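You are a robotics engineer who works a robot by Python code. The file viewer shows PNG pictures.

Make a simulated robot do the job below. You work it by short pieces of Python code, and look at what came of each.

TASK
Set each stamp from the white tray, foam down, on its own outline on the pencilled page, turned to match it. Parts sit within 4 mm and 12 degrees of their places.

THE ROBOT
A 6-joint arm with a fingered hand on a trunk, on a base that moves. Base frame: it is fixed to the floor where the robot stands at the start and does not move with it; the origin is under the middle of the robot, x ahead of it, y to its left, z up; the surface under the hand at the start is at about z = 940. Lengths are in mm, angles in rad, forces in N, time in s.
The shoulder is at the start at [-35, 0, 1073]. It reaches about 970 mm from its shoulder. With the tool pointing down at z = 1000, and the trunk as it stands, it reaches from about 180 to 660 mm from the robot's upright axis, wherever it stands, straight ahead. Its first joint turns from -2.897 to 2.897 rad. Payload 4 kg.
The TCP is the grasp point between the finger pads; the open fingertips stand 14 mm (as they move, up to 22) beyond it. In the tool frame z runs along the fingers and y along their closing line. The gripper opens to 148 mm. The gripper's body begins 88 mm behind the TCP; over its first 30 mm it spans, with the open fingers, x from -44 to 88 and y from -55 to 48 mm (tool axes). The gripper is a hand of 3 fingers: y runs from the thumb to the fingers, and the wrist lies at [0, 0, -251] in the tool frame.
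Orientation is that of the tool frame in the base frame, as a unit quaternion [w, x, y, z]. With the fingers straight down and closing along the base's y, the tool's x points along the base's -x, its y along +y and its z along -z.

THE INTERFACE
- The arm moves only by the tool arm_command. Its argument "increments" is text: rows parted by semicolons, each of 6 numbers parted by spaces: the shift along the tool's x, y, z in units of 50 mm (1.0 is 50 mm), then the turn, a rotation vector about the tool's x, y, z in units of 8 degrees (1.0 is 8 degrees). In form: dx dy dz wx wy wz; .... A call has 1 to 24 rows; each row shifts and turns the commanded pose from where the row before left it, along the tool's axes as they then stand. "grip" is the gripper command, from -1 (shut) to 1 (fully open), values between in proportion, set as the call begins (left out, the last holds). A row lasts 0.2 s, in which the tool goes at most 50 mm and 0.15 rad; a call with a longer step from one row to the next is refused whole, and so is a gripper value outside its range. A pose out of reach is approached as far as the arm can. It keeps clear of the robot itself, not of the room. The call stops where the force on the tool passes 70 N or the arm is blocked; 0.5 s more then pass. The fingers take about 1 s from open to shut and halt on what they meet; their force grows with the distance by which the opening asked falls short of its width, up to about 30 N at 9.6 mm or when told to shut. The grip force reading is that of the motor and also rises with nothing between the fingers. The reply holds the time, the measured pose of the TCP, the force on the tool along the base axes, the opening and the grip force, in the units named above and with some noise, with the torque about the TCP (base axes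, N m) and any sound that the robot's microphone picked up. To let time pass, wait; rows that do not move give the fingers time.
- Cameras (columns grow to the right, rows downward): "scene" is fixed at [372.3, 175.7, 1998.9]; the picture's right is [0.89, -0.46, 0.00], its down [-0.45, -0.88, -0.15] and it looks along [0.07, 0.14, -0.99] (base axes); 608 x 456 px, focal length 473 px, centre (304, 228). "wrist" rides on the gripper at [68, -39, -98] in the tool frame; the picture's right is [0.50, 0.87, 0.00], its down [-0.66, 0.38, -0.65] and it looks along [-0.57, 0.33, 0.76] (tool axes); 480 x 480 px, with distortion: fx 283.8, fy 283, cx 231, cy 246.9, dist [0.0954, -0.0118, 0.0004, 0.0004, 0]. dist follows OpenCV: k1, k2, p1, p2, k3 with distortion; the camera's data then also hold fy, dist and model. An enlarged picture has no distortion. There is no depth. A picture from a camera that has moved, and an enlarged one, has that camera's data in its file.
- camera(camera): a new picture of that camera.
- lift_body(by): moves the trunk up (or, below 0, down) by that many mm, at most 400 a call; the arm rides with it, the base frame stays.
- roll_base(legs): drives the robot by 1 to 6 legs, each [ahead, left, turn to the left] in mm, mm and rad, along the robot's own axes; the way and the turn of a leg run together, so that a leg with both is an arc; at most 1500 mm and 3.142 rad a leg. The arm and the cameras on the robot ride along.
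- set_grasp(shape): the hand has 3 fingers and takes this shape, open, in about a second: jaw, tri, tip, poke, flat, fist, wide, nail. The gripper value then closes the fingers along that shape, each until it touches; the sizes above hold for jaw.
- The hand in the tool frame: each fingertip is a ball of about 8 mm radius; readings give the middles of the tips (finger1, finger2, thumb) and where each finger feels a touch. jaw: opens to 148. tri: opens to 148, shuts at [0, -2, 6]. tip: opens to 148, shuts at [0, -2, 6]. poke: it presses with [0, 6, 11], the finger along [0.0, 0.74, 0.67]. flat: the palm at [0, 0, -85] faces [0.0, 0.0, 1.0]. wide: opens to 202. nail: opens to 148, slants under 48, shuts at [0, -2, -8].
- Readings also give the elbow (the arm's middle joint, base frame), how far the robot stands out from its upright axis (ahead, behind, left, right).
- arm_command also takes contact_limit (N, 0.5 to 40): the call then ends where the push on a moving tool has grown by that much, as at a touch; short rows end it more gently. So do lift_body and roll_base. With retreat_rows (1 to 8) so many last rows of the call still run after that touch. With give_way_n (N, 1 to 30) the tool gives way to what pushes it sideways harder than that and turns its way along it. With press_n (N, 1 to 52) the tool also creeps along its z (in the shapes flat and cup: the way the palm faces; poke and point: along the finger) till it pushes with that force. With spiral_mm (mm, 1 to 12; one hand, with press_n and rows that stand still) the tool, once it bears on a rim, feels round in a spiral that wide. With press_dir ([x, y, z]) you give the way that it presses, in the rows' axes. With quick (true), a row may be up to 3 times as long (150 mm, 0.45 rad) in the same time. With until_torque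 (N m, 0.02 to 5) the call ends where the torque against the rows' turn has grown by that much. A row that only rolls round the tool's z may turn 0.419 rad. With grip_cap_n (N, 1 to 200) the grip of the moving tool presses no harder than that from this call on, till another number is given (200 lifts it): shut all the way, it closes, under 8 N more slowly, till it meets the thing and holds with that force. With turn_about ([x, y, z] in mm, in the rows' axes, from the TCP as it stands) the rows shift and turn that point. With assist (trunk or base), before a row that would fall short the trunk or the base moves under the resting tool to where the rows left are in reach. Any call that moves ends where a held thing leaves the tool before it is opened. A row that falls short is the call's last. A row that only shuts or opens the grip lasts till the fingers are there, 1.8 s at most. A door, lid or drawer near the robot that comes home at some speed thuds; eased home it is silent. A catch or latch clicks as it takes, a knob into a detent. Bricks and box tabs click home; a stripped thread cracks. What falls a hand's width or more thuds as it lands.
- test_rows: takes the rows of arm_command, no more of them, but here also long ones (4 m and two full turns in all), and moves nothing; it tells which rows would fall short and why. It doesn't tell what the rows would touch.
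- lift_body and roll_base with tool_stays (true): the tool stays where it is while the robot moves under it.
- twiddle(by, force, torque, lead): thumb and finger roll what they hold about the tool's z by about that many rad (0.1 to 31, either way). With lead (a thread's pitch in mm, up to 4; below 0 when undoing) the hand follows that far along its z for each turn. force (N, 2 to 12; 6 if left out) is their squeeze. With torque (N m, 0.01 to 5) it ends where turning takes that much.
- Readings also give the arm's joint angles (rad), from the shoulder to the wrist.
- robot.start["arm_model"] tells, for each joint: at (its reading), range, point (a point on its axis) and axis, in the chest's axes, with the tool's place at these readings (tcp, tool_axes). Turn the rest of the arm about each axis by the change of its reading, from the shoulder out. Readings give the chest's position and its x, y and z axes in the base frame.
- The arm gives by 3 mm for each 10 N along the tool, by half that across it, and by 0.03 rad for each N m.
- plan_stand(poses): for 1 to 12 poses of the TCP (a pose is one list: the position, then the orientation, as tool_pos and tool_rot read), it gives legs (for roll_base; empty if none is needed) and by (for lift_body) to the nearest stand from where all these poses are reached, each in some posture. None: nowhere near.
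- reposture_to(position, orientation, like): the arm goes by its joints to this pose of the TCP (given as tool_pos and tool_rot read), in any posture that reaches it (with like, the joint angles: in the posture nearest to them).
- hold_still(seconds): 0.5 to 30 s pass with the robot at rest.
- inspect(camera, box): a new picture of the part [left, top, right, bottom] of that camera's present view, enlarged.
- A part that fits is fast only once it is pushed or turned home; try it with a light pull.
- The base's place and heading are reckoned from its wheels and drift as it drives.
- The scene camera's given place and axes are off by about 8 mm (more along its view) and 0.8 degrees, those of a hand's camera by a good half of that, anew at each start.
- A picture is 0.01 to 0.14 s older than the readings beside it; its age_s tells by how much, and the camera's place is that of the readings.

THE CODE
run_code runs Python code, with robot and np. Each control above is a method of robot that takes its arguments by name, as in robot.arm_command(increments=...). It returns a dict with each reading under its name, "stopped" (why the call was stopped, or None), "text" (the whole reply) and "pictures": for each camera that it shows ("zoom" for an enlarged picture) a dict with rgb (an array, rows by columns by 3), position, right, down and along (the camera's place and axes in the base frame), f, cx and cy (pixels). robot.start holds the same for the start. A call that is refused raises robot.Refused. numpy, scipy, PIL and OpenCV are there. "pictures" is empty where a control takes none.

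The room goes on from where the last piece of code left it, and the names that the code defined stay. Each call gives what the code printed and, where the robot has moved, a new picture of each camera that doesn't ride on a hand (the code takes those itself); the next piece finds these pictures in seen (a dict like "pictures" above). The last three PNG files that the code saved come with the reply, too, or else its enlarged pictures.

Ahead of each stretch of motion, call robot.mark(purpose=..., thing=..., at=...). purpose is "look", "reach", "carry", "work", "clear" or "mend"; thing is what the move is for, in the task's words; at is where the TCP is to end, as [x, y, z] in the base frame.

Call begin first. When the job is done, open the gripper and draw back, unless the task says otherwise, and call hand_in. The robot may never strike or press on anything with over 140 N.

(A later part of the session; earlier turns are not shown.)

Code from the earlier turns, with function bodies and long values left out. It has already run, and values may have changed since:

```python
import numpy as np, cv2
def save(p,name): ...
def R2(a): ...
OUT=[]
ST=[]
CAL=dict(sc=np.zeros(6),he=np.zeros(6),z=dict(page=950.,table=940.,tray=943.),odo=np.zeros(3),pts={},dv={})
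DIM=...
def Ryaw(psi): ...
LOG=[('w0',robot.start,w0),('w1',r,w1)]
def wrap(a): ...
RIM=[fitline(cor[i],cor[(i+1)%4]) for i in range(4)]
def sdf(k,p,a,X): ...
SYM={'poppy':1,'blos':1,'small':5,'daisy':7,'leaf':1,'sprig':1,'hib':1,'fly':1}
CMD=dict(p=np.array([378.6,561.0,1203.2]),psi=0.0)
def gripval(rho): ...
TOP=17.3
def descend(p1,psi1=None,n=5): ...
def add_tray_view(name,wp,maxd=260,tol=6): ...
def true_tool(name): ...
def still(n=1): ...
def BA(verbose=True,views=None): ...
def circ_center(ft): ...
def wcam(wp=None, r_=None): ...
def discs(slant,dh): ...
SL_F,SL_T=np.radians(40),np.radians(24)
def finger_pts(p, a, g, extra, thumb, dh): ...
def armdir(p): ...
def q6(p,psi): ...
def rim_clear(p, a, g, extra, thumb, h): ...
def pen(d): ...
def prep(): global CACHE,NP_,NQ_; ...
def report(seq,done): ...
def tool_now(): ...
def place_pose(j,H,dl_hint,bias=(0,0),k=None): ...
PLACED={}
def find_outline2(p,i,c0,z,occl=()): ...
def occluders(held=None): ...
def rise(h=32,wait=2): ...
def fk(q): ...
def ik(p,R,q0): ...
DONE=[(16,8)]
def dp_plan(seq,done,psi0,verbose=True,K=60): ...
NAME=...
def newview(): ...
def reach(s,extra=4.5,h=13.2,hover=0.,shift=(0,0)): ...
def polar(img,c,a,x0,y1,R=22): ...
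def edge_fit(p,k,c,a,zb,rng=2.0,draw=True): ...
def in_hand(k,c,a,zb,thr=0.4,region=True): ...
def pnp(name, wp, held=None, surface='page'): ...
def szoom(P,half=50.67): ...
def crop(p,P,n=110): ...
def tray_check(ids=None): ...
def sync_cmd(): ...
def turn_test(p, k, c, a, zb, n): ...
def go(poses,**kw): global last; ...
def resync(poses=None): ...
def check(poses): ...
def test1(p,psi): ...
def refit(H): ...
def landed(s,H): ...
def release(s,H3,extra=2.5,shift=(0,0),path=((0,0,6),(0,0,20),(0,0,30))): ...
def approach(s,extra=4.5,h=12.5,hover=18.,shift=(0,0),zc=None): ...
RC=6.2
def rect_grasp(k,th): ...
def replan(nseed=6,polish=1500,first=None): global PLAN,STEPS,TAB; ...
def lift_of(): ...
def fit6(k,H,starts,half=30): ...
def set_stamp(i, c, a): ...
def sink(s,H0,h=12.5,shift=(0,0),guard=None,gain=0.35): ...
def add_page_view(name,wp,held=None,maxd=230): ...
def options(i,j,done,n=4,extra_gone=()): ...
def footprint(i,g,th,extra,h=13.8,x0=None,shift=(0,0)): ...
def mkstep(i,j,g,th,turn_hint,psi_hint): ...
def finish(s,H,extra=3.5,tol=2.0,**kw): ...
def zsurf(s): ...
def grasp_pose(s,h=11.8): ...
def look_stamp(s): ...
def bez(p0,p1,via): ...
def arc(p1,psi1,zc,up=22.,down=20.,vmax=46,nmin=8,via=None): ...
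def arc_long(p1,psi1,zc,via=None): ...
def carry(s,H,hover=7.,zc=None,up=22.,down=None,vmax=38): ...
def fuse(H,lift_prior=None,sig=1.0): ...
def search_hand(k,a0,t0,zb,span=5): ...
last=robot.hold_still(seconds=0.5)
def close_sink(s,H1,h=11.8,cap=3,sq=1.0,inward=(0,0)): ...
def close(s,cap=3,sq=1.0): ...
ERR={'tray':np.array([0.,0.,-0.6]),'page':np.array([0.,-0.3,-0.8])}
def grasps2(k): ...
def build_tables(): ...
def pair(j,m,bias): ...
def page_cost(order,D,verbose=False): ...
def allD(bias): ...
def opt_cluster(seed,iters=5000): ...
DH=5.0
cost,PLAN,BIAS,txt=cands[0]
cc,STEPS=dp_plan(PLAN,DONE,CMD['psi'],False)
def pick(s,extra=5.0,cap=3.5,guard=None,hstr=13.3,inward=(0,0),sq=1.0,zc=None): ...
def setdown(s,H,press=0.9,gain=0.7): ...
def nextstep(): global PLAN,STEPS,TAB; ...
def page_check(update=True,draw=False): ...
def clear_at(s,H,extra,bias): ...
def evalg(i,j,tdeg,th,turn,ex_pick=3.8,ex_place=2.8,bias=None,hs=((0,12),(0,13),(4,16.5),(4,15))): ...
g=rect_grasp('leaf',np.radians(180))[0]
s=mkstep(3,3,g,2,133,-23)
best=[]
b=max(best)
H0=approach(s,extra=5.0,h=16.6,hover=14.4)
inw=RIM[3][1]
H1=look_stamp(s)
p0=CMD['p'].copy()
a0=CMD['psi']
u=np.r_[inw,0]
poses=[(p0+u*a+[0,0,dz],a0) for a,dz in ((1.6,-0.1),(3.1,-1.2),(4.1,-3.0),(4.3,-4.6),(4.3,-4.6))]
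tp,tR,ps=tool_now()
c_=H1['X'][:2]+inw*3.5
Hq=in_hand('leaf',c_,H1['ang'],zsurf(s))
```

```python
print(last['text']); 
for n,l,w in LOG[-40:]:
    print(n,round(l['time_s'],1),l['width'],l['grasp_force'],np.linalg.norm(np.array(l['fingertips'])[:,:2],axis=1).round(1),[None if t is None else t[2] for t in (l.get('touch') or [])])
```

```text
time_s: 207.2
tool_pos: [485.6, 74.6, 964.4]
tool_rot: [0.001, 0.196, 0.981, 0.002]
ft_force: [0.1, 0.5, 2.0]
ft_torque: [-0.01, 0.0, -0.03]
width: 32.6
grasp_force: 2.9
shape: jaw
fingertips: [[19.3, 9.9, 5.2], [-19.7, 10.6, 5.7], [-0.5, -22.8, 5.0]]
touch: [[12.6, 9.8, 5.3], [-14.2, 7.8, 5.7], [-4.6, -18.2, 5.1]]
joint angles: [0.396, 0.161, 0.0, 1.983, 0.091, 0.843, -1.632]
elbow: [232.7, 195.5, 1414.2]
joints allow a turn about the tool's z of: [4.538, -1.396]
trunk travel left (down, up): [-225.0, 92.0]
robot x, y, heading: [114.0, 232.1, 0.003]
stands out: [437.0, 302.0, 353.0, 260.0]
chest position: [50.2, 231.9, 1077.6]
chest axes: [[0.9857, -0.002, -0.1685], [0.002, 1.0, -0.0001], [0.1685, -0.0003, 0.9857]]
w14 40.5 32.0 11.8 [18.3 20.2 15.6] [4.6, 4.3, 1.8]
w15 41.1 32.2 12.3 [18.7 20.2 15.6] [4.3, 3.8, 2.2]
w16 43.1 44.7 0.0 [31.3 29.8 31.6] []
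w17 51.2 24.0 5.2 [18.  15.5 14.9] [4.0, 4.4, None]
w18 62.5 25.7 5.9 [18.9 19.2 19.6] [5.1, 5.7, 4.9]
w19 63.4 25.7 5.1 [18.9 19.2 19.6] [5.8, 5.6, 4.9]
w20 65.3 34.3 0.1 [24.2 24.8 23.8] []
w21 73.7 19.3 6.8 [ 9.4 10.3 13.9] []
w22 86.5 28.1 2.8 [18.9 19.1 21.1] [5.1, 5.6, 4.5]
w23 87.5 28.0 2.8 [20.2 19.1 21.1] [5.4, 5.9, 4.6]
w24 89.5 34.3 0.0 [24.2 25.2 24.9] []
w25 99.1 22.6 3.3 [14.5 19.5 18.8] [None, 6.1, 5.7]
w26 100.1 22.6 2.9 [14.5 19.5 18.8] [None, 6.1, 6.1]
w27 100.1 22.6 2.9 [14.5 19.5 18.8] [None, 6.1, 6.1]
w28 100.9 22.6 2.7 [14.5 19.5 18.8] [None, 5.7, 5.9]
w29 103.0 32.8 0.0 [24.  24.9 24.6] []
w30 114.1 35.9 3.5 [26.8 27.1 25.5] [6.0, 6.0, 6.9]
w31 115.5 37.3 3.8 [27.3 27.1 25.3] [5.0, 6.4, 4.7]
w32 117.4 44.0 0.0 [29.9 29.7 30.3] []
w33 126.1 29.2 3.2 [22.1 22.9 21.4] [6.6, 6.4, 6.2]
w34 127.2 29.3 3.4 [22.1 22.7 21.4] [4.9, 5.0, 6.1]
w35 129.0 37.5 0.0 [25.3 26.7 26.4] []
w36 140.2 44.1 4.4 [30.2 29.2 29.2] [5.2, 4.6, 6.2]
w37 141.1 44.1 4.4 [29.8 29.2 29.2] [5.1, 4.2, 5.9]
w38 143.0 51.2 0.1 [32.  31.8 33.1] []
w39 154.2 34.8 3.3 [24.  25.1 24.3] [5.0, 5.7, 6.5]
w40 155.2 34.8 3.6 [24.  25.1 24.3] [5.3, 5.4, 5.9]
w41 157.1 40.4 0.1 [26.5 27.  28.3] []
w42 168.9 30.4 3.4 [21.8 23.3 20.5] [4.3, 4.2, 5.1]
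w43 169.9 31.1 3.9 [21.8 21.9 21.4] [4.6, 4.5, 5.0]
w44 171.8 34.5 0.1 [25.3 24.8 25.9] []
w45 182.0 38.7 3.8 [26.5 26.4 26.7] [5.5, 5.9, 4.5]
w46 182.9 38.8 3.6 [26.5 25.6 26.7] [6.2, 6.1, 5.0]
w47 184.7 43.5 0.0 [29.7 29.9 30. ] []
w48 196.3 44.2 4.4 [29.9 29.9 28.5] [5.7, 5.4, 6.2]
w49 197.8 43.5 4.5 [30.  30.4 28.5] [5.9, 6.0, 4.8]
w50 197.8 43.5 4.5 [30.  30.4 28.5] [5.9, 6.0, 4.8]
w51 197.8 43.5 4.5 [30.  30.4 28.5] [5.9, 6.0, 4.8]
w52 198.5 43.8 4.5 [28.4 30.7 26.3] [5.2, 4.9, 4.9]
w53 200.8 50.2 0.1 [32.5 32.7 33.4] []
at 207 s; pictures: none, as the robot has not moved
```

```python
p0=CMD['p'].copy(); a0=CMD['psi']; d=np.r_[np.array([1.3,-2.3])*0.85+inw*0.6,-1.9]
go([(p0,a0),(p0+d*0.6,a0+0.015),(p0+d,a0+0.025)],grip=gripval(s['g'][2]+3.2),contact_limit=6)
tp,tR,ps=tool_now(); print('h',round(tp[2]-6-zsurf(s),1),'F',last['ft_force'],last['width'],last['grasp_force'],'tips',last['fingertips'],'touch',last.get('touch'))
Hq=in_hand('leaf',Hq['X'][:2],Hq['ang'],zsurf(s)); print(np.degrees(Hq['ang']-ps).round(1),np.degrees(ST[3]['ang']-s['psi']).round(1),Hq['t'].round(2),Hq['q'], 'grasp centre - tool',(Hq['X'][:2]+R2(Hq['ang'])@s['g'][1]-tp[:2]).round(1))
save(Hq['im'],'a.png')
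```

```text
h 9.7 F [-0.2, -0.1, 0.2] 34.8 0.1 tips [[19.8, 11.3, 4.8], [-19.9, 11.9, 4.3], [-0.1, -23.3, 5.2]] touch None
213.7 210.0 [-6.02  0.65 15.74] 0.801416969048579 grasp centre - tool [ 0.7 -2.6]
at 209 s; pictures: scene, a.png
```

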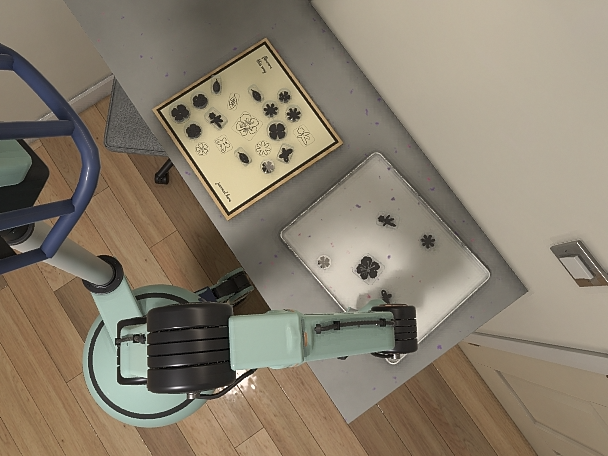

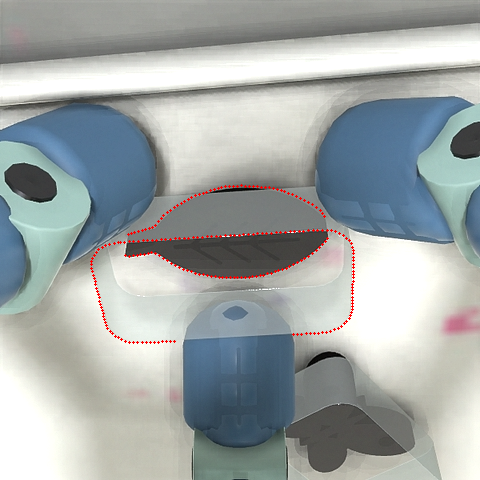

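```python
print('stamp',Hq['X'].round(1),np.degrees(Hq['ang']).round(1),'read-cmd',(tp-CMD['p']).round(1),np.degrees(ps-CMD['psi']).round(1))
want=np.r_[Hq['X'][:2]+R2(Hq['ang'])@s['g'][1],zsurf(s)+11.3+6]; err=tp-CMD['p']
tgt=want-0.5*err-0.5*ERR['tray']; a1=CMD['psi']+np.radians(3.5); print((tgt-CMD['p']).round(1))
p0=CMD['p'].copy(); a0=CMD['psi']
go([((p0+tgt)/2,(a0+a1)/2),(tgt,a1)])
tp,tR,ps=tool_now(); print('h',round(tp[2]-6-zsurf(s),1),'F',last['ft_force'],last['width'],last['grasp_force'],'tips',last['fingertips'],'touch',last.get('touch'))
Hq=in_hand('leaf',Hq['X'][:2],Hq['ang'],zsurf(s)); print(Hq['X'].round(1),np.degrees(Hq['ang']-ps).round(1),Hq['t'].round(2),Hq['q'], 'grasp centre - tool',(Hq['X'][:2]+R2(Hq['ang'])@s['g'][1]-tp[:2]).round(1))
save(Hq['im'],'a.png')
```

```text
stamp [493.9  71.  944.4] 192.5 read-cmd [-1.3  0.2 -0.4] 0.1
[ 0.1 -2.6  1.7]
h 10.9 F [-0.3, -0.7, 0.4] 34.3 0.1 tips [[19.8, 11.3, 4.8], [-19.9, 11.9, 4.3], [-0.1, -23.3, 5.2]] touch None
[493.8  68.8 944.4] 213.6 [-6.73  0.95 16.95] 0.8541984105526812 grasp centre - tool [ 1.7 -2.5]
at 209 s; pictures: scene, a.png
```

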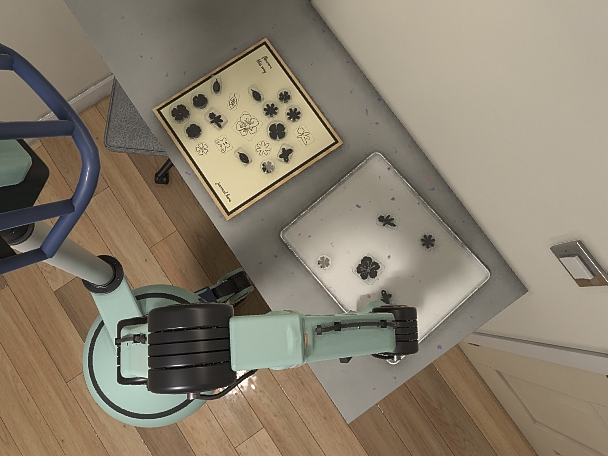

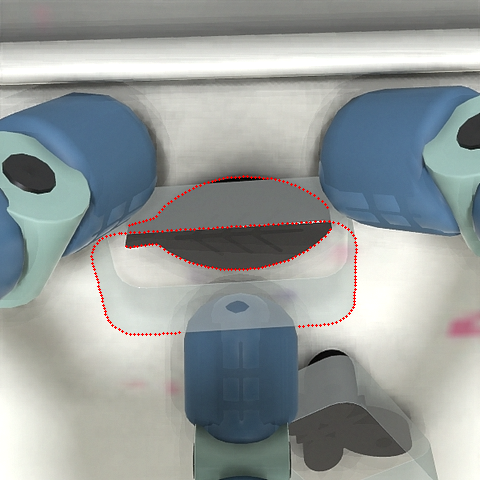

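```python
set_stamp(3,Hq['X'][:2],Hq['ang']); H1=Hq
H=close(s,cap=3.5,sq=1.3); save(H['im'],'a.png')
if last.get('touch') and all(t is not None for t in last['touch']):
    H=fuse(H,lift_of()); print(np.degrees(H['a']).round(1)); print(clear_at(s,H,3.0,BIAS[3]))
```

```text
closed: width 32.8 force 3.6 F [-0.1, -0.5, 0.4] tips [[19.4, 11.1, 5.1], [-20.4, 11.0, 5.6], [0.7, -22.0, 5.4]] touch [[12.1, 10.6, 4.7], [-14.4, 7.0, 5.2], [-5.0, -17.6, 4.3]]
stamp minus map [ 0.08 -0.11] 0.5 in tool [-6.91  0.68 16.95] q 0.86
   fused [-6.16  0.23 15.97] dz -0.98 contact heights [np.float64(11.3), np.float64(10.8), np.float64(11.7)]
214.1
[('f1', 257, [(15.3, 6), (41.1, 4)]), ('f2', 137, [(2.1, 2), (17.2, 1)]), ('th', 17, [(1.7, 4), (41.5, 2)])]
at 210 s; pictures: scene, a.png
```

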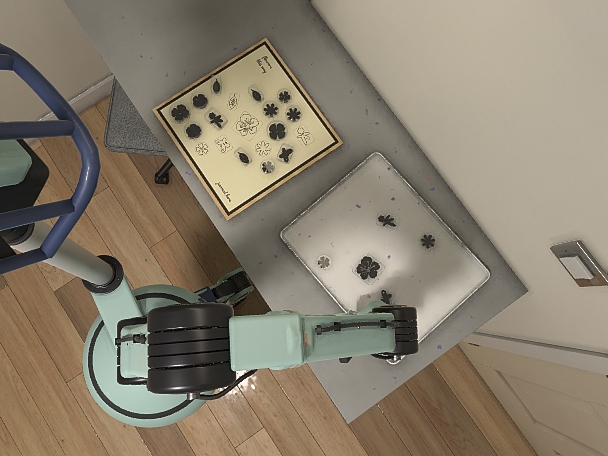

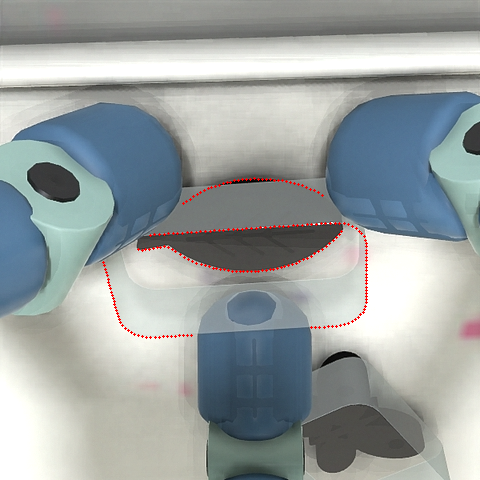

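```python
H2=carry(s,H); save(H2['im'],'a.png'); print(np.degrees(H2['a']).round(1), clear_at(s,H2,3.5,BIAS[3]))
```

```text
carry rows 23 read-cmd [-0.4  0.9 -1.7] F [0.9, 0.5, 0.2] width 29.9 3.7 slip [-1.53 -4.34 -0.01] 21.3 q 0.64
   tips [[16.1, 9.2, 4.5], [-18.3, 9.7, 5.0], [0.1, -20.4, 4.4]] touch [[10.9, 5.5, 3.5], [-13.7, 4.9, 4.4], [-4.5, -15.0, 4.3]]
   fused [-7.58 -4.06 15.88] dz -0.09 contact heights [np.float64(12.4), np.float64(11.5), np.float64(11.6)]
235.4 [('f1', 235, [(-3.2, 6), (48.8, 2)]), ('f2', 115, [(-5.4, 2), (19.4, 1)]), ('th', 355, [(8.3, 4), (38.6, 8)])]
at 215 s; pictures: scene, a.png
```

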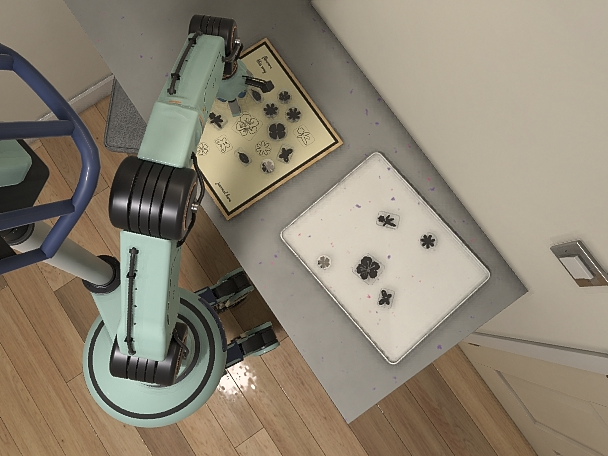

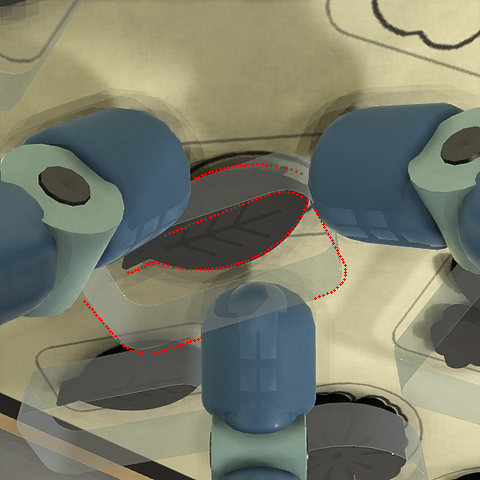

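```python
t0=H2['t']-[0,0,11.3]
out,im=fit6('leaf',H2,[np.r_[t0+d_,a_,b_,H2['a']+c_] for d_ in ([0,0,0],[0,-1,0]) for a_ in (0,.12,-.12) for b_ in (0,.12,-.12) for c_ in (0,)])
for q,x in out[:5]: print(round(q,3),x[:3].round(2),np.degrees(x[3:]).round(1))
save(im,'a.png')
wp=robot.camera(camera='wrist')['pictures']['wrist']; save(cv2.resize(wp['rgb'],(960,960),interpolation=cv2.INTER_CUBIC),'b.png')
```

```text
0.556 [-9.09 -3.68  6.75] [  1.4   3.6 231.3]
0.553 [-8.47 -3.93  5.98] [  0.8   3.6 231.4]
0.55 [-8.29 -4.07  5.7 ] [  0.6   3.5 231.6]
0.54 [-8.18 -4.18  5.36] [  0.7   2.8 232. ]
0.537 [-7.92 -4.39  5.19] [  0.3   2.9 231.1]
at 215 s; pictures: a.png, b.png
```

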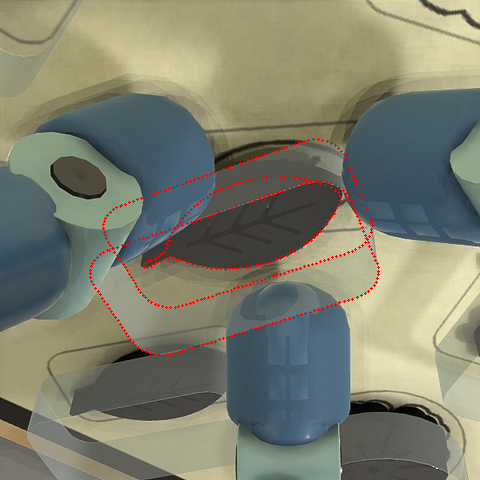

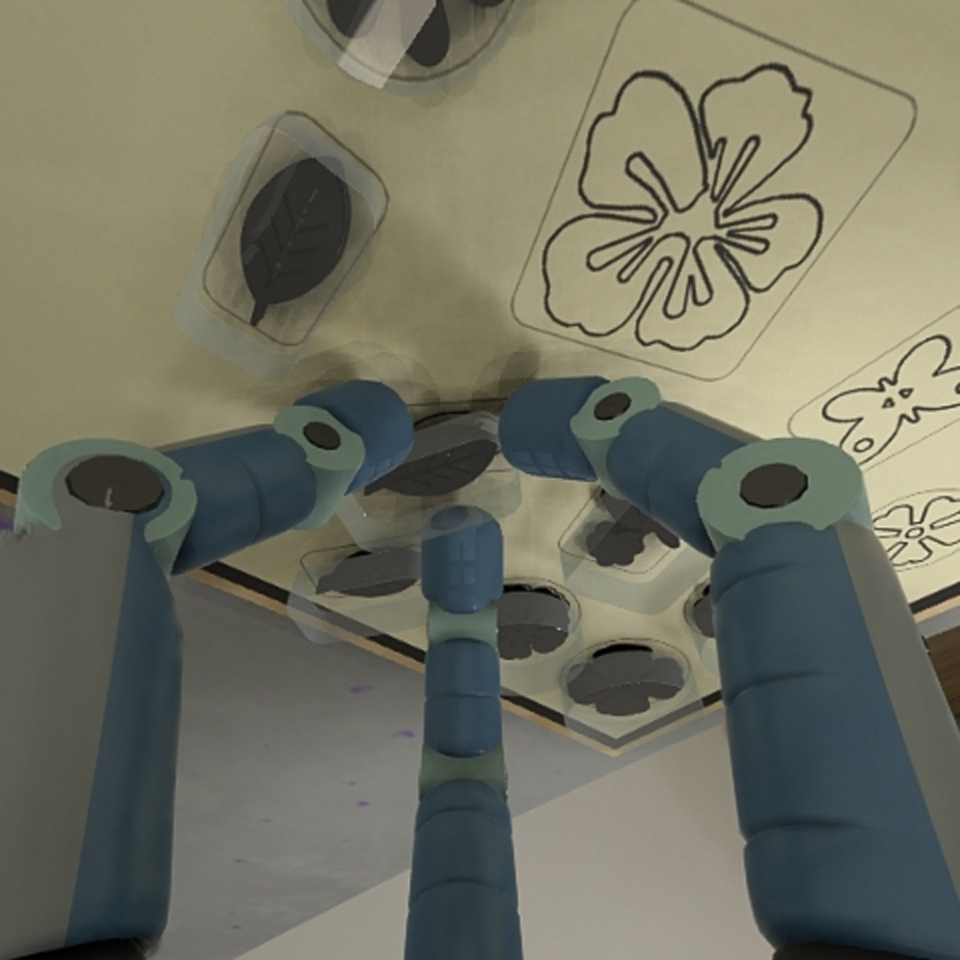

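```python
Hs=dict(H2); Hs['t']=np.array([-8.0,-4.1,16.5]); Hs['a']=np.radians(232.0)+ (H2['a']-wrap(H2['a']-np.radians(232))-np.radians(232))
print(np.degrees(Hs['a']),np.degrees(CMD['psi']))
def clr_pose(j,H,da,bias,rho):
    o=OUT[j]; psi=o['ang']+np.radians(da)-H['a']; pt=np.r_[o['p']+bias,0]-Ryaw(psi)@H['t']; dh=TOP-(H['t'][2]-6); out=[]
    for ang,sl,r0 in ((150,SL_F,rho[0]),(30,SL_F,rho[1]),(270,SL_T,rho[2])):
        t=psi+np.radians(ang); s_,r_=discs(sl,dh); X=pt[:2]+(r0+s_)[:,None]*np.array([np.cos(t),np.sin(t)])
        out.append(min((round(float((sdf(OUT[m]['kind'],v[:2],v[2],X)-r_).min()),1),m) for m,v in PLACED.items()))
    return out
for da in (0,2,4,6,8):
    res=[]
    for bx in np.arange(-2,2.01,.25):
        for by in np.arange(-2,2.01,.25):
            if np.hypot(bx,by)<=1.5: c=clr_pose(3,Hs,da,np.array([bx,by]),(23,23,23)); res.append((min(c)[0],bx,by,c))
    b=max(res); print(da,'centre',clr_pose(3,Hs,da,np.zeros(2),(23,23,23)),'best',b,'holding',clr_pose(3,Hs,da,np.array(b[1:3]),(18.5,20.7,20.4)))
print(PLACED[2][:2]-OUT[2]['p'],OUT[2]['p']-OUT[3]['p'])
```

```text
232.00000000000003 106.5379964760294
0 centre [(1.8, 6), (-0.4, 2), (9.8, 4)] best (1.1, np.float64(0.0), np.float64(-1.5), [(1.7, 6), (1.1, 2), (10.0, 4)]) holding [(4.6, 6), (3.2, 2), (12.6, 4)]
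2 centre [(3.0, 6), (0.4, 2), (9.4, 4)] best (1.9, np.float64(0.0), np.float64(-1.5), [(2.9, 6), (1.9, 2), (9.6, 4)]) holding [(5.5, 6), (3.8, 2), (12.2, 4)]
4 centre [(4.2, 6), (1.2, 2), (9.0, 4)] best (2.7, np.float64(0.0), np.float64(-1.5), [(4.2, 6), (2.7, 2), (9.2, 4)]) holding [(6.5, 6), (4.6, 2), (11.8, 4)]
6 centre [(5.5, 6), (2.1, 2), (8.6, 4)] best (3.6, np.float64(0.0), np.float64(-1.5), [(5.5, 6), (3.6, 2), (8.9, 4)]) holding [(7.6, 6), (5.3, 2), (11.5, 4)]
8 centre [(6.8, 6), (3.0, 2), (8.3, 4)] best (4.5, np.float64(0.0), np.float64(-1.5), [(6.9, 6), (4.5, 2), (8.6, 4)]) holding [(8.7, 6), (6.1, 2), (11.2, 4)]
[0.4600343  0.71286946] [-18.43021232  50.07473131]
at 215 s; pictures: none, as the robot has not moved
```

```python
BIAS[3]=np.array([0.,-0.8]); Hp=dict(Hs); Hp['a']=Hs['a']-np.radians(2.0)
n,wp=newview(); tt,ps=pnp(n,wp,Hs); pt,psi=place_pose(3,Hp,np.radians(-15),BIAS[3]); err=tt-CMD['p']
tgt=pt-0.6*err-0.4*ERR['page']-[0,0,0.7]; a1=CMD['psi']+psi-ps; p0=CMD['p'].copy(); a0=CMD['psi']; d=tgt-p0
print('err',err.round(1),'move',d.round(1),np.degrees(a1-a0).round(1))
assert np.linalg.norm(d[:2])<9 and -20<np.degrees(a1-a0)<-10
poses=[(p0+d*[u,u,w],a0+(a1-a0)*u) for u,w in ((0.4,0.1),(0.85,0.4),(1,0.8),(1,1))]
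print(check(poses))
go(poses,contact_limit=9)
H3=landed(s,Hs); save(H3['im'],'a.png'); print(last['touch'],last['fingertips'],last['width'],last['grasp_force'])
```

```text
outlines seen 2 [0.2 1.8]
err [-0.1 -0.8 -1.2] move [-5.  -3.1 -6.9] -15.8
every row is in reach
   outlines seen 2 [-1.   1.8]
landed F [0.2, 0.0, -0.3] foam height 1.2 offset [-2.01 -0.35] by hand [-1.6  -1.47] angle 2.8 q 0.57
[[10.6, 4.6, 4.3], [-13.5, 4.7, 5.0], [-3.9, -15.6, 4.2]] [[16.1, 9.2, 4.5], [-18.3, 9.7, 5.0], [0.6, -20.4, 4.8]] 29.5 3.1
at 216 s; pictures: scene, a.png
```

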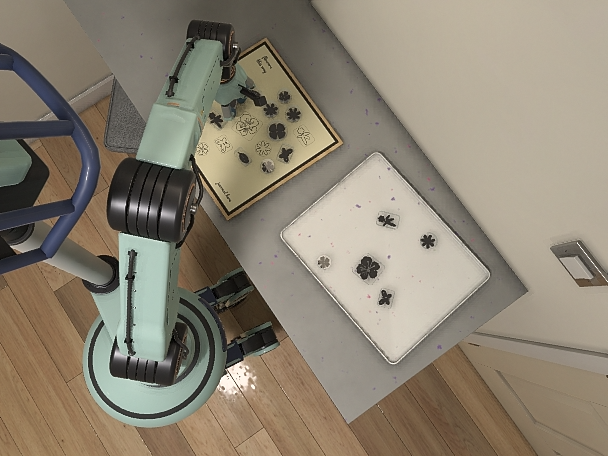

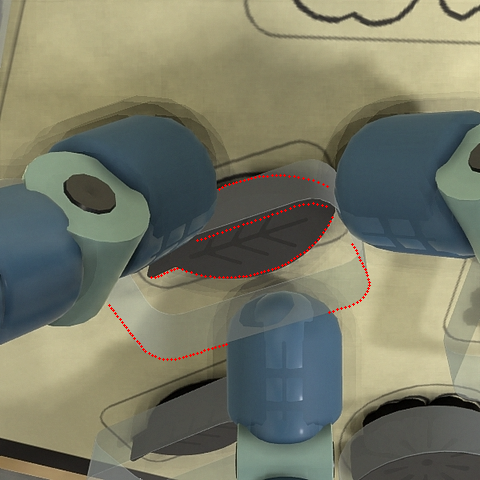

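```python
p0=CMD['p'].copy(); a0=CMD['psi']; print('read-cmd',(tool_now()[0]-p0).round(1))
go([(p0+[1.1,0.2,-0.6],a0),(p0+[1.3,0.3,-1.6],a0)],contact_limit=9)
H3=landed(s,Hs); save(H3['im'],'a.png'); print('read-cmd',(tool_now()[0]-CMD['p']).round(1),last['touch'],last['fingertips'],last['width'],last['grasp_force'])
```

```text
read-cmd [-2.5  0.5  1. ]
   outlines seen 2 [-1.2  1.2]
landed F [0.7, 0.7, 1.7] foam height 0.2 offset [ 1.21 -0.68] by hand [ 0.96 -1.58] angle 1.7 q 0.71
read-cmd [-1.1 -0.5  2.1] [[11.8, 4.1, 4.3], [-14.3, 4.5, 5.1], [-4.1, -14.3, 4.5]] [[16.1, 9.2, 4.5], [-18.3, 9.7, 5.0], [-0.4, -19.3, 5.5]] 28.4 3.1
at 217 s; pictures: scene, a.png
```

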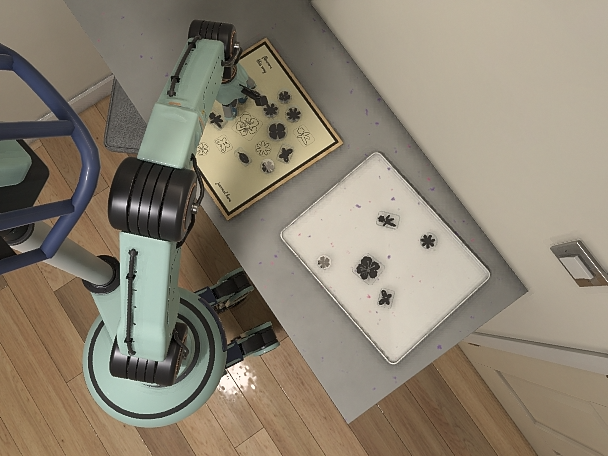

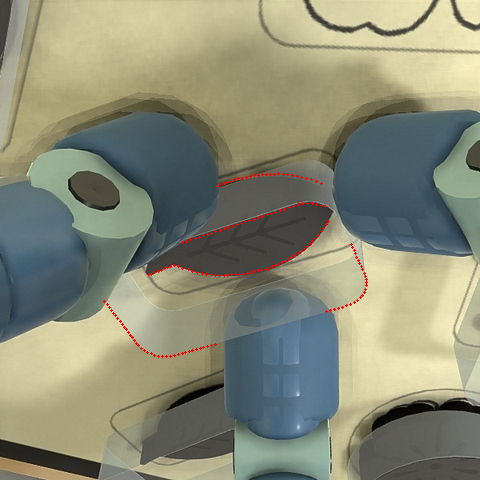

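```python
def release(s,H3,extra=2.5,shift=(0,0),path=((0,0,6),(0,0,20),(0,0,30)),dz=0.):
    j=s['j']; p0=CMD['p']+np.r_[shift,dz]; poses=[(p0,CMD['psi'])]*2+[(p0+np.array(u),CMD['psi']) for u in path]
    t=check(poses); assert t.startswith('every'),t
    robot.mark(purpose='clear',thing=NAME[H3['k']],at=[float(v) for v in poses[-1][0]])
    go(poses,grip=gripval(s['g'][2]+extra+0.2)); assert last['stopped'] is None
    PLACED[j]=np.r_[OUT[j]['p']+H3['off'],H3['ang']]; DONE.append((s['i'],j))
    n,wp=newview(); tt,ps_=pnp(n,wp); tp,tR,ps=tool_now(); d=tt-tp
    H4=in_hand(H3['k'],PLACED[j][:2]-d[:2],H3['ang'],CAL['z']['page']-d[2],region=False); off=H4['X'][:2]+d[:2]-OUT[j]['p']
    print('released: offset',off.round(2),'angle',np.degrees(wrap((H4['ang']-OUT[j]['ang'])*SYM[H3['k']])/SYM[H3['k']]).round(1),'q',round(H4['q'],2),'tips',np.linalg.norm(np.array(last['fingertips'])[:,:2],axis=1).round(1))
    PLACED[j]=np.r_[OUT[j]['p']+off,H4['ang']]; OUT[j]['real']=PLACED[j][:2]; return H4
H4=release(s,H3,extra=3.0,shift=(-0.5,-0.2),dz=1.0); save(H4['im'],'a.png')
s=nextstep()
```

```text
outlines seen 3 [1.  0.9]
released: offset [ 1.74 -0.18] angle 1.8 q 0.82 tips [25.5 24.8 26.2]
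NEXT 18 15 daisy th 42 thumb 1 reachturn -103 psi -13 turn 82 tray 28.7 rim 17.7 page 1.1
at 219 s; pictures: scene, a.png
```

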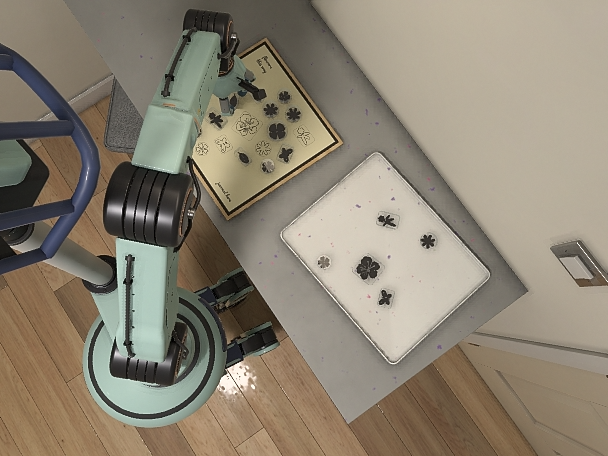

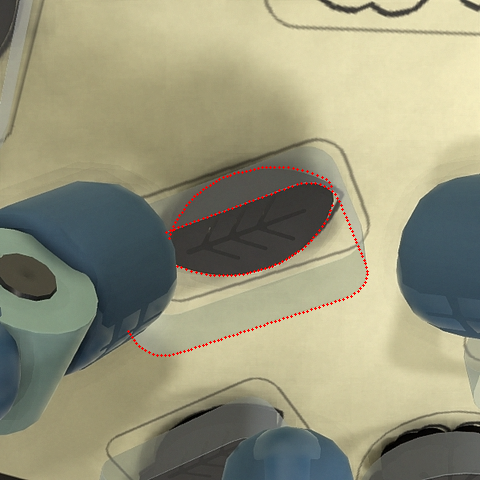

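```python
op=options(18,15,DONE,n=8)
def bestbias(j,k_ang,g,th,ex=2.8,lim=1.2):
    best=[]
    for bx in np.arange(-1.4,1.41,.2):
        for by in np.arange(-1.4,1.41,.2):
            if np.hypot(bx,by)>lim: continue
            X,Rr=finger_pts(OUT[j]['p']+[bx,by],k_ang,g,ex,th,DH)
            d=sorted((round(float((sdf(OUT[m]['kind'],v[:2],v[2],X)-Rr).min()),1),m) for m,v in PLACED.items())[:4]
            best.append((d[0][0]-0.3*np.hypot(bx,by),round(bx,1),round(by,1),d))
    return max(best)
for o in op[:5]: print(round(np.degrees(o['psi'])),round(np.degrees(o['dl'])),bestbias(15,ST[18]['ang']+o['dl'],o['g'],o['th']))
res=[]
for psi in np.arange(-120,125,1.):
    g=(np.radians(psi)+1.5*np.pi,np.zeros(2),DIM['daisy'][0]+RC); X,Rr=finger_pts(OUT[15]['p'],0.,g,2.8,0,DH)
    d=sorted((round(float((sdf(OUT[m]['kind'],v[:2],v[2],X)-Rr).min()),1),m) for m,v in PLACED.items())[:3]; res.append((d[0][0],psi,d))
for r in sorted(res,reverse=True)[:10]: print(r)
```

```text
18 15 b 283 th 42 thumb 1 psi -13 turn 82 tray 28.7 rim 17.7 page 1.1 cost 17.9
18 15 b 214 th 93 thumb 1 psi 38 turn 31 tray 52.0 rim 30.8 page 0.8 cost 20.6
18 15 b 217 th 96 thumb 1 psi 41 turn 31 tray 50.2 rim 32.1 page 0.6 cost 24.9
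18 15 b 286 th 45 thumb 1 psi -10 turn 82 tray 29.3 rim 17.8 page 0.3 cost 30.2
18 15 b 28 th 27 thumb 1 psi -28 turn -21 tray 28.6 rim 18.2 page 0.1 cost 32.9
18 15 b 27 th 27 thumb 0 psi -148 turn -21 tray 32.6 rim 18.2 page 0.1 cost 33.9
18 15 b 216 th 96 thumb 0 psi -79 turn 31 tray 50.2 rim 32.1 page -0.0 cost 34.3
18 15 b 218 th 96 thumb 2 psi -199 turn 31 tray 51.4 rim 32.9 page -0.0 cost 36.1
-13 82 (np.float64(2.0), np.float64(-0.0), np.float64(-0.0), [(2.0, 14), (2.1, 13), (2.2, 17), (2.3, 18)])
38 31 (np.float64(1.84), np.float64(0.2), np.float64(-0.0), [(1.9, 14), (1.9, 17), (2.2, 13), (2.4, 18)])
41 31 (np.float64(1.04), np.float64(-1.2), np.float64(-0.0), [(1.4, 13), (1.5, 18), (2.5, 14), (3.6, 17)])
-10 82 (np.float64(0.84), np.float64(-1.2), np.float64(-0.0), [(1.2, 13), (1.2, 18), (2.7, 14), (3.8, 17)])
-28 -21 (np.float64(0.05014288630928204), np.float64(-1.0), np.float64(0.6), [(0.4, 13), (0.5, 17), (2.7, 18), (3.1, 14)])
(1.9, np.float64(70.0), [(1.9, 13), (2.1, 18), (2.3, 14)])
(1.7, np.float64(69.0), [(1.7, 14), (2.0, 17), (2.4, 13)])
(1.4, np.float64(71.0), [(1.4, 13), (1.5, 18), (2.5, 17)])
(1.1, np.float64(68.0), [(1.1, 14), (1.8, 17), (2.9, 13)])
(0.9, np.float64(72.0), [(0.9, 13), (0.9, 18), (2.8, 17)])
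(0.5, np.float64(67.0), [(0.5, 14), (1.5, 17), (3.4, 13)])
(0.4, np.float64(73.0), [(0.4, 13), (0.4, 18), (3.1, 17)])
(-0.0, np.float64(66.0), [(-0.0, 14), (1.3, 17), (3.9, 13)])
(-0.2, np.float64(74.0), [(-0.2, 13), (-0.2, 18), (3.4, 17)])
(-0.2, np.float64(-47.0), [(-0.2, 13), (-0.2, 17), (1.1, 18)])
at 219 s; pictures: none, as the robot has not moved
```

```python
o=op[1]; BIAS[15]=np.array([0.,0.])
g0=o['g'][0]+(np.radians(69.5)-o['dl']-o['psi'])
s=mkstep(18,15,(g0,np.zeros(2),o['g'][2]),o['th'],31,38.5)
H=pick(s,hstr=12.3,cap=3.5)
print(np.degrees(H['a']+s['psi']-ST[18]['ang']).round(1),clear_at(s,H,2.8,BIAS[15]))
ims=page_check()
```

```text
step 18 15 psi 39.0 turn 31.0 q6 -2.36 -2.08
reach rows 18 read-cmd [-1.3 -0.7 -0.6] yaw -0.1 tips [30.  30.1 29.7]
stamp minus map [-0.37  0.35] 0.0 in tool [-1.31  0.3  37.04] q 0.66
hover err [-1.  -1.  -0.6] at grasp: err [-1.8 -0.1  1.2] read-cmd [-2.1 -0.5  0.7] h 13.5 F [1.2, 0.2, -0.4] None
stamp minus map [-1.19  0.73] 0.1 in tool [-0.96  0.32 19.54] q 0.79
close move [ 0.6  0.9 -1.5]
closed: t 224.8 h 12.2 width 32.9 force 3.6 F [0.8, -0.4, 0.7] tips [[21.1, 13.3, 5.9], [-20.8, 12.1, 6.3], [-0.1, -24.0, 6.5]] touch [[16.8, 9.4, 6.3], [-16.2, 9.6, 5.9], [1.4, -18.4, 6.4]]
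stamp minus map [-1.23  2.6 ] -0.1 in tool [-0.26  1.1  18.24] q 0.8
   fused [ 0.18  0.71 17.65] dz -0.59 contact heights [np.float64(11.3), np.float64(11.7), np.float64(11.2)]
-0.1 [('f1', 220, [(1.8, 18), (2.4, 14)]), ('f2', 100, [(17.2, 13), (29.9, 14)]), ('th', 340, [(1.3, 17), (1.8, 13)])]
8:(-0.6,-0.6,0.6°,q0.90) 5:(1.1,-0.4,-2.0°,q0.88) 6:(1.3,-0.8,-1.3°,q0.87) 4:(0.5,-0.4,1.5°,q0.84) 2:(0.5,0.7,2.2°,q0.86) 14:(1.0,-1.2,-0.7°,q0.91) 1:(0.3,0.4,-2.6°,q0.83) 7:(-0.1,0.6,-0.6°,q0.87) 0:(1.1,-0.2,0.6°,q0.81) 12:(1.4,-1.1,0.2°,q0.90) 18:(-0.1,-1.4,0.4°,q0.78) 17:(0.4,-2.0,-0.4°,q0.89) 13:(-1.7,-2.0,4.5°,q0.90) 3:(1.6,-0.3,1.7°,q0.89)
at 225 s; pictures: scene, b.png
```

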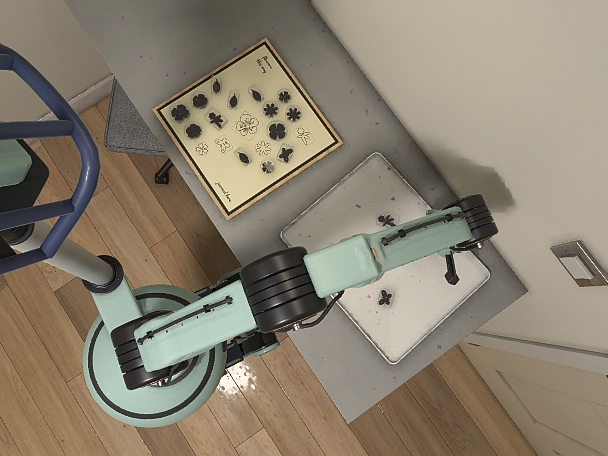

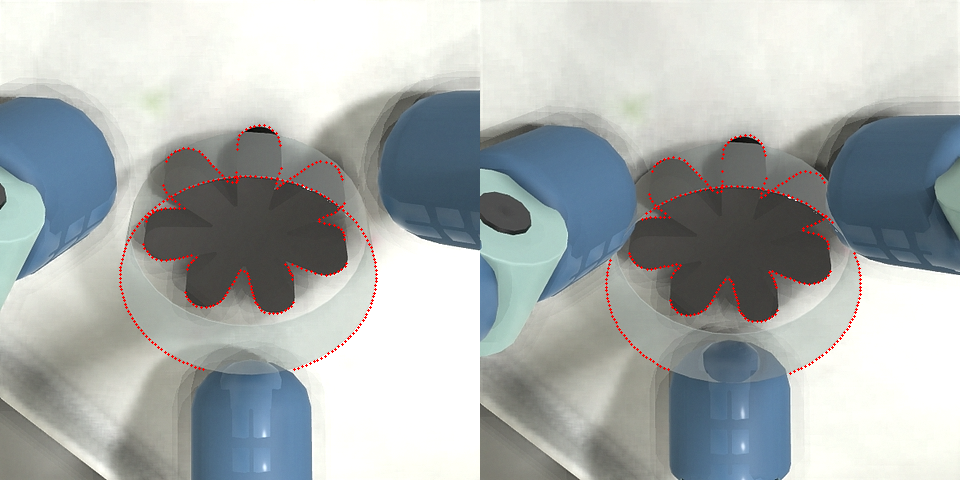

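```python
H2=carry(s,H,hover=8.); save(H2['im'],'a.png'); print(np.degrees(CMD['psi']).round(1),clear_at(s,H2,2.8,BIAS[15]))
n,wp=newview(); tt,ps=pnp(n,wp,H2); print('true-cmd',(tt-CMD['p']).round(1),np.degrees(ps-CMD['psi']).round(1))
```

```text
carry rows 20 read-cmd [-1.4 -0.4 -0. ] F [0.6, 0.1, -0.3] width 32.9 3.5 slip [ 0.01 -0.12 -0.  ] 0.5 q 0.78
   tips [[21.9, 12.1, 5.8], [-20.8, 12.1, 6.3], [-0.1, -24.0, 6.5]] touch [[16.9, 9.2, 5.9], [-16.2, 10.0, 5.9], [1.0, -17.2, 6.4]]
   fused [ 0.04  0.9  17.95] dz 0.31 contact heights [np.float64(12.1), np.float64(12.1), np.float64(11.6)]
69.6 [('f1', 271, [(-9.5, 18), (6.4, 17)]), ('f2', 151, [(2.8, 14), (35.5, 18)]), ('th', 31, [(-14.4, 13), (24.6, 17)])]
   outlines seen 1 [-1.1  0.9]
true-cmd [-0.8 -0.6 -0.6] 0.1
at 229 s; pictures: scene, a.png
```

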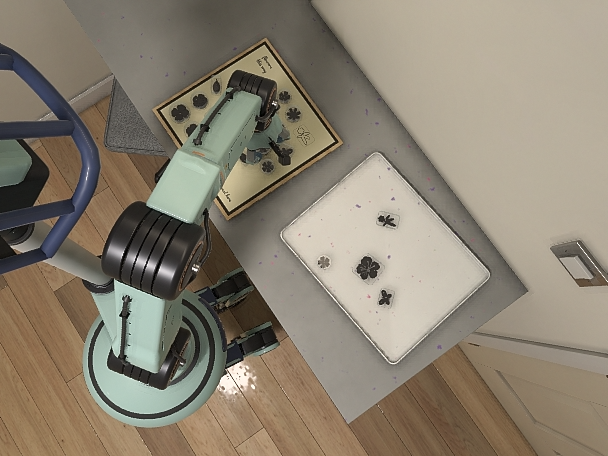

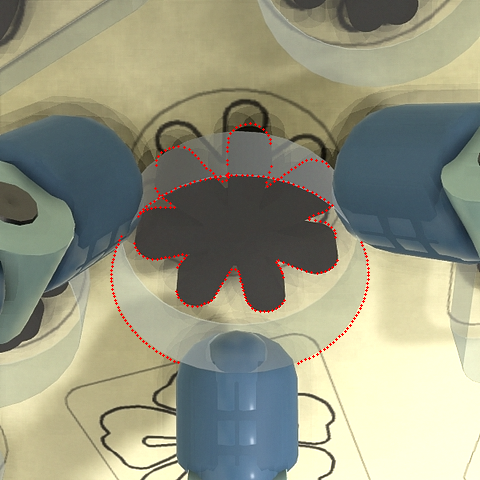

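```python
Hp=dict(H2); Hp['a']=H2['a']-np.radians(0.5)
H3=setdown(s,Hp); save(H3['im'],'a.png'); print('read-cmd',(tool_now()[0]-CMD['p']).round(1),np.degrees(tool_now()[2]).round(1),last['touch'],last['fingertips'],last['width'])
def clear_now(rho,off=None,dz=0):
    tp,tR,ps=tool_now(); c=tp[:2] if off is None else off; dh=TOP-(tp[2]+dz-6-CAL['z']['page']); out=[]
    for ang,sl in ((150,SL_F),(30,SL_F),(270,SL_T)):
        t=ps+np.radians(ang); s_,r_=discs(sl,dh); X=c+(rho+s_)[:,None]*np.array([np.cos(t),np.sin(t)])
        out.append(sorted((round(float((sdf(OUT[m]['kind'],v[:2],v[2],X)-r_).min()),1),m) for m,v in PLACED.items())[:2])
    return out
print(clear_now(27.5,OUT[15]['p']+H3['off']-(Ryaw(CMD['psi'])@H2['t'])[:2]))
```

```text
outlines seen 1 [-1.1  0.9]
hover err [-0.8 -0.6 -0.6] final move [ 0.7 -0.  -8.7] -0.1
   outlines seen 1 [-0.6  2.1]
landed F [-0.2, 0.0, 0.0] foam height -0.9 offset [-0.01  0.43] by hand [-0.76  0.74] angle -1.0 q 0.68
read-cmd [-1.1  1.2  0.2] 69.6 [[16.0, 9.4, 6.3], [-16.0, 8.0, 6.4], [1.8, -18.0, 5.7]] [[20.3, 13.8, 5.8], [-21.0, 11.0, 5.7], [-0.1, -24.0, 6.5]] 32.4
[[(2.0, 18), (2.4, 14)], [(17.2, 13), (30.0, 14)], [(1.4, 13), (1.6, 17)]]
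at 230 s; pictures: scene, a.png
```

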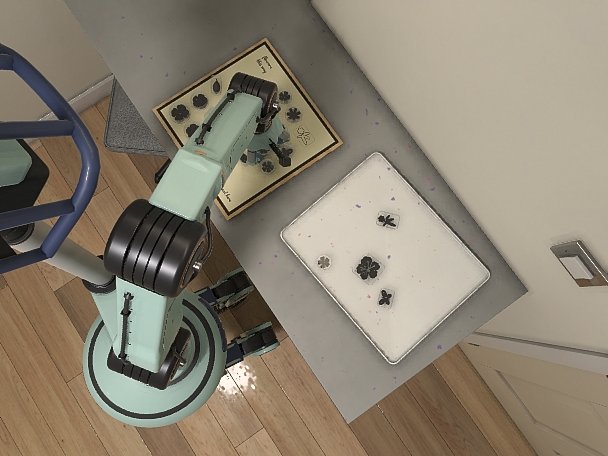

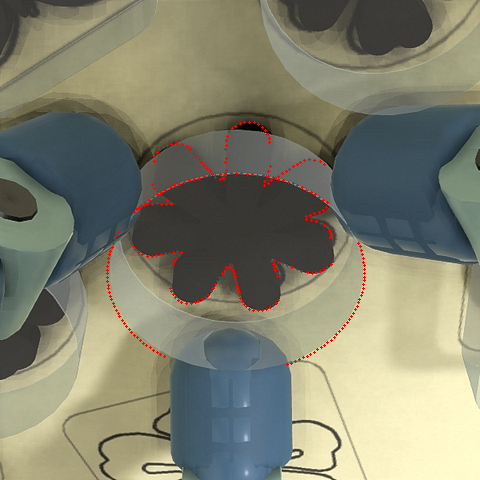

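```python
H4=release(s,H3,extra=2.4,shift=(-0.3,0.3),dz=-0.2); save(H4['im'],'a.png')
s=nextstep()
for q in STEPS: print(q['i'],q['j'],ST[q['i']]['kind'],'th',round(np.degrees(q['g'][0])),'thumb',q['th'],'reachturn',round(np.degrees(q['turn'])),'psi',round(np.degrees(q['psi'])),'turn',round(np.degrees(q['dl'])),'tray %.1f rim %.1f page %.1f'%(q['dp'],q['rim'],q['dq']))
for t in np.arange(0,91,2.5):
    g,dev,X=rect_grasp('hib',np.radians(t)); print(t,g[1].round(1),round(g[2],2),dev.round(0))
```

```text
outlines seen 3 [-1.6  0.4]
released: offset [ 0.36 -0.71] angle 0.3 q 0.72 tips [27.4 26.4 26.9]
NEXT 8 9 hib th 30 thumb 2 reachturn -46 psi 24 turn 4 tray 5.7 rim 47.0 page 4.0
8 9 hib th 30 thumb 2 reachturn -46 psi 24 turn 4 tray 5.7 rim 47.0 page 4.0
6 11 fly th 30 thumb 2 reachturn 19 psi 47 turn 48 tray 99.0 rim 40.4 page 5.5
14 10 small th 45 thumb 1 reachturn -90 psi 4 turn 3 tray 99.0 rim 4.0 page 5.6
5 16 sprig th 175 thumb 0 reachturn -54 psi -47 turn -41 tray 99.0 rim 49.2 page 4.0
0.0 [-4.9 -0. ] 38.23 [ 0. 20. 20.]
2.5 [-4.8  0.6] 38.19 [ 3. 15. 25.]
5.0 [-4.6  1.2] 38.07 [ 5. 12. 25.]
7.5 [-4.3  1.8] 37.97 [ 8.  9. 23.]
10.0 [-4.   2.3] 37.89 [10.  6. 20.]
12.5 [-3.6  2.8] 37.85 [13.  3. 18.]
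15.0 [-3.2  3.2] 37.83 [15.  0. 15.]
17.5 [-2.8  3.6] 37.85 [18.  3. 13.]
20.0 [-2.3  4. ] 37.89 [20.  6. 10.]
22.5 [-1.8  4.3] 37.97 [23.  9.  8.]
25.0 [-1.2  4.6] 38.07 [25. 12.  5.]
27.5 [-0.6  4.8] 38.19 [25. 15.  3.]
30.0 [-0.   4.9] 38.23 [20. 20.  0.]
32.5 [0.6 4.8] 38.19 [15. 25.  3.]
35.0 [1.2 4.6] 38.07 [12. 25.  5.]
37.5 [1.8 4.3] 37.97 [ 9. 23.  8.]
40.0 [2.3 4. ] 37.89 [ 6. 20. 10.]
42.5 [2.8 3.6] 37.85 [ 3. 18. 13.]
45.0 [3.2 3.2] 37.83 [ 0. 15. 15.]
47.5 [3.6 2.8] 37.85 [ 3. 13. 18.]
50.0 [4.  2.3] 37.89 [ 6. 10. 20.]
52.5 [4.3 1.8] 37.97 [ 9.  8. 23.]
55.0 [4.6 1.2] 38.07 [12.  5. 25.]
57.5 [4.8 0.6] 38.19 [15.  3. 25.]
60.0 [4.9 0. ] 38.23 [20.  0. 20.]
62.5 [ 4.8 -0.6] 38.19 [25.  3. 15.]
65.0 [ 4.6 -1.2] 38.07 [25.  5. 12.]
67.5 [ 4.3 -1.8] 37.97 [23.  8.  9.]
70.0 [ 4.  -2.3] 37.89 [20. 10.  6.]
72.5 [ 3.6 -2.8] 37.85 [18. 13.  3.]
75.0 [ 3.2 -3.2] 37.83 [15. 15.  0.]
77.5 [ 2.8 -3.6] 37.85 [13. 18.  3.]
80.0 [ 2.3 -4. ] 37.89 [10. 20.  6.]
82.5 [ 1.8 -4.3] 37.97 [ 8. 23.  9.]
85.0 [ 1.2 -4.6] 38.07 [ 5. 25. 12.]
87.5 [ 0.6 -4.8] 38.19 [ 3. 25. 15.]
90.0 [ 0.  -4.9] 38.23 [ 0. 20. 20.]
at 232 s; pictures: scene, a.png
```

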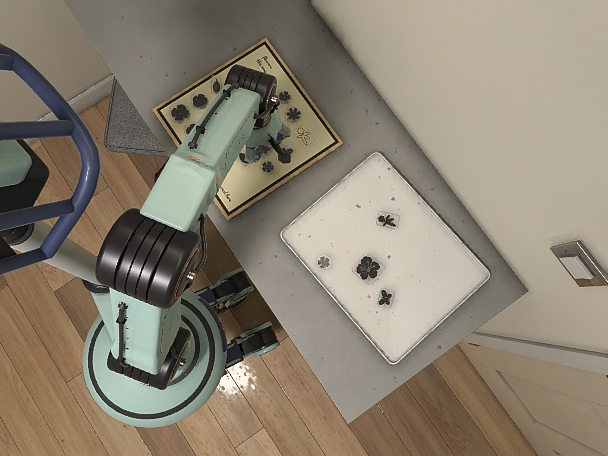

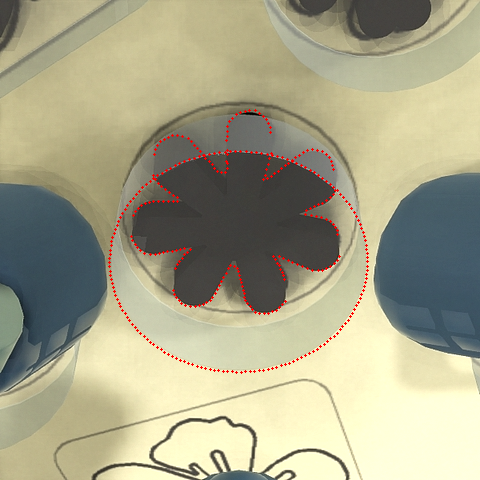

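```python
turn=np.degrees(s['dl']); print(turn)
for t in np.arange(0,120,5):
    for th in range(3):
        psi=np.degrees(wrap(ST[8]['ang']+np.radians(t)+th*2*np.pi/3-1.5*np.pi))
        if -75<psi<50: evalg(8,9,t,th,turn,ex_pick=5,hs=())
```

```text
4.3354359579935275
0 thumb 2 psi -6 rim [] tray [(2.1, 6)] page [(-9.9, 6), (-3.9, 15), (1.8, 8)]
5 thumb 2 psi -1 rim [] tray [(0.0, 6)] page [(-8.3, 6), (-4.6, 15), (4.8, 4)]
10 thumb 2 psi 4 rim [] tray [(-1.8, 6)] page [(-6.3, 6), (-4.5, 15), (3.5, 4)]
15 thumb 2 psi 9 rim [] tray [(-2.5, 6)] page [(-4.1, 6), (-3.4, 15), (4.0, 4)]
20 thumb 2 psi 14 rim [] tray [(-1.2, 6)] page [(-1.6, 6), (-1.4, 15), (5.7, 4)]
25 thumb 2 psi 19 rim [] tray [(1.8, 6)] page [(1.2, 6), (1.4, 15), (7.6, 4)]
30 thumb 2 psi 24 rim [] tray [(5.7, 6)] page [(4.0, 13), (4.4, 6), (4.7, 15)]
35 thumb 2 psi 29 rim [] tray [(10.1, 6)] page [(0.6, 13), (8.5, 6), (8.5, 15)]
40 thumb 2 psi 34 rim [] tray [(14.7, 6)] page [(-2.3, 13), (6.1, 3), (12.5, 15)]
45 thumb 2 psi 39 rim [] tray [(19.1, 6)] page [(-4.5, 13), (3.3, 3), (16.5, 15)]
50 thumb 2 psi 44 rim [] tray [(23.3, 6)] page [(-5.8, 13), (0.6, 3), (16.0, 8)]
55 thumb 1 psi -71 rim [] tray [(27.4, 6)] page [(-10.2, 13), (-1.9, 3), (12.0, 8)]
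55 thumb 2 psi 49 rim [] tray [(27.4, 6)] page [(-6.4, 13), (-1.9, 3), (12.1, 8)]
60 thumb 1 psi -66 rim [] tray [(31.1, 6)] page [(-9.3, 13), (-4.3, 3), (8.2, 8)]
65 thumb 1 psi -61 rim [] tray [(34.2, 6)] page [(-7.3, 13), (-6.6, 3), (5.0, 8)]
70 thumb 1 psi -56 rim [] tray [(34.0, 6)] page [(-8.8, 3), (-5.1, 13), (2.2, 8)]
75 thumb 1 psi -51 rim [] tray [(29.7, 6)] page [(-8.1, 3), (-2.5, 13), (-0.6, 8)]
80 thumb 1 psi -46 rim [] tray [(25.6, 6)] page [(-4.0, 3), (-3.3, 8), (0.3, 13)]
85 thumb 1 psi -41 rim [] tray [(21.6, 6)] page [(-5.8, 8), (0.7, 3), (3.2, 13)]
90 thumb 1 psi -36 rim [] tray [(17.8, 6)] page [(-8.1, 8), (4.4, 14), (5.5, 3)]
95 thumb 1 psi -31 rim [] tray [(14.7, 6)] page [(-9.7, 8), (0.7, 6), (6.0, 14)]
100 thumb 1 psi -26 rim [] tray [(11.9, 6)] page [(-10.0, 8), (-4.4, 6), (4.4, 15)]
105 thumb 1 psi -21 rim [] tray [(9.2, 6)] page [(-8.9, 6), (-8.8, 8), (1.9, 15)]
110 thumb 1 psi -16 rim [] tray [(6.6, 6)] page [(-11.8, 6), (-6.2, 8), (-0.3, 15)]
115 thumb 1 psi -11 rim [] tray [(4.3, 6)] page [(-10.9, 6), (-2.5, 8), (-2.3, 15)]
at 232 s; pictures: none, as the robot has not moved
```

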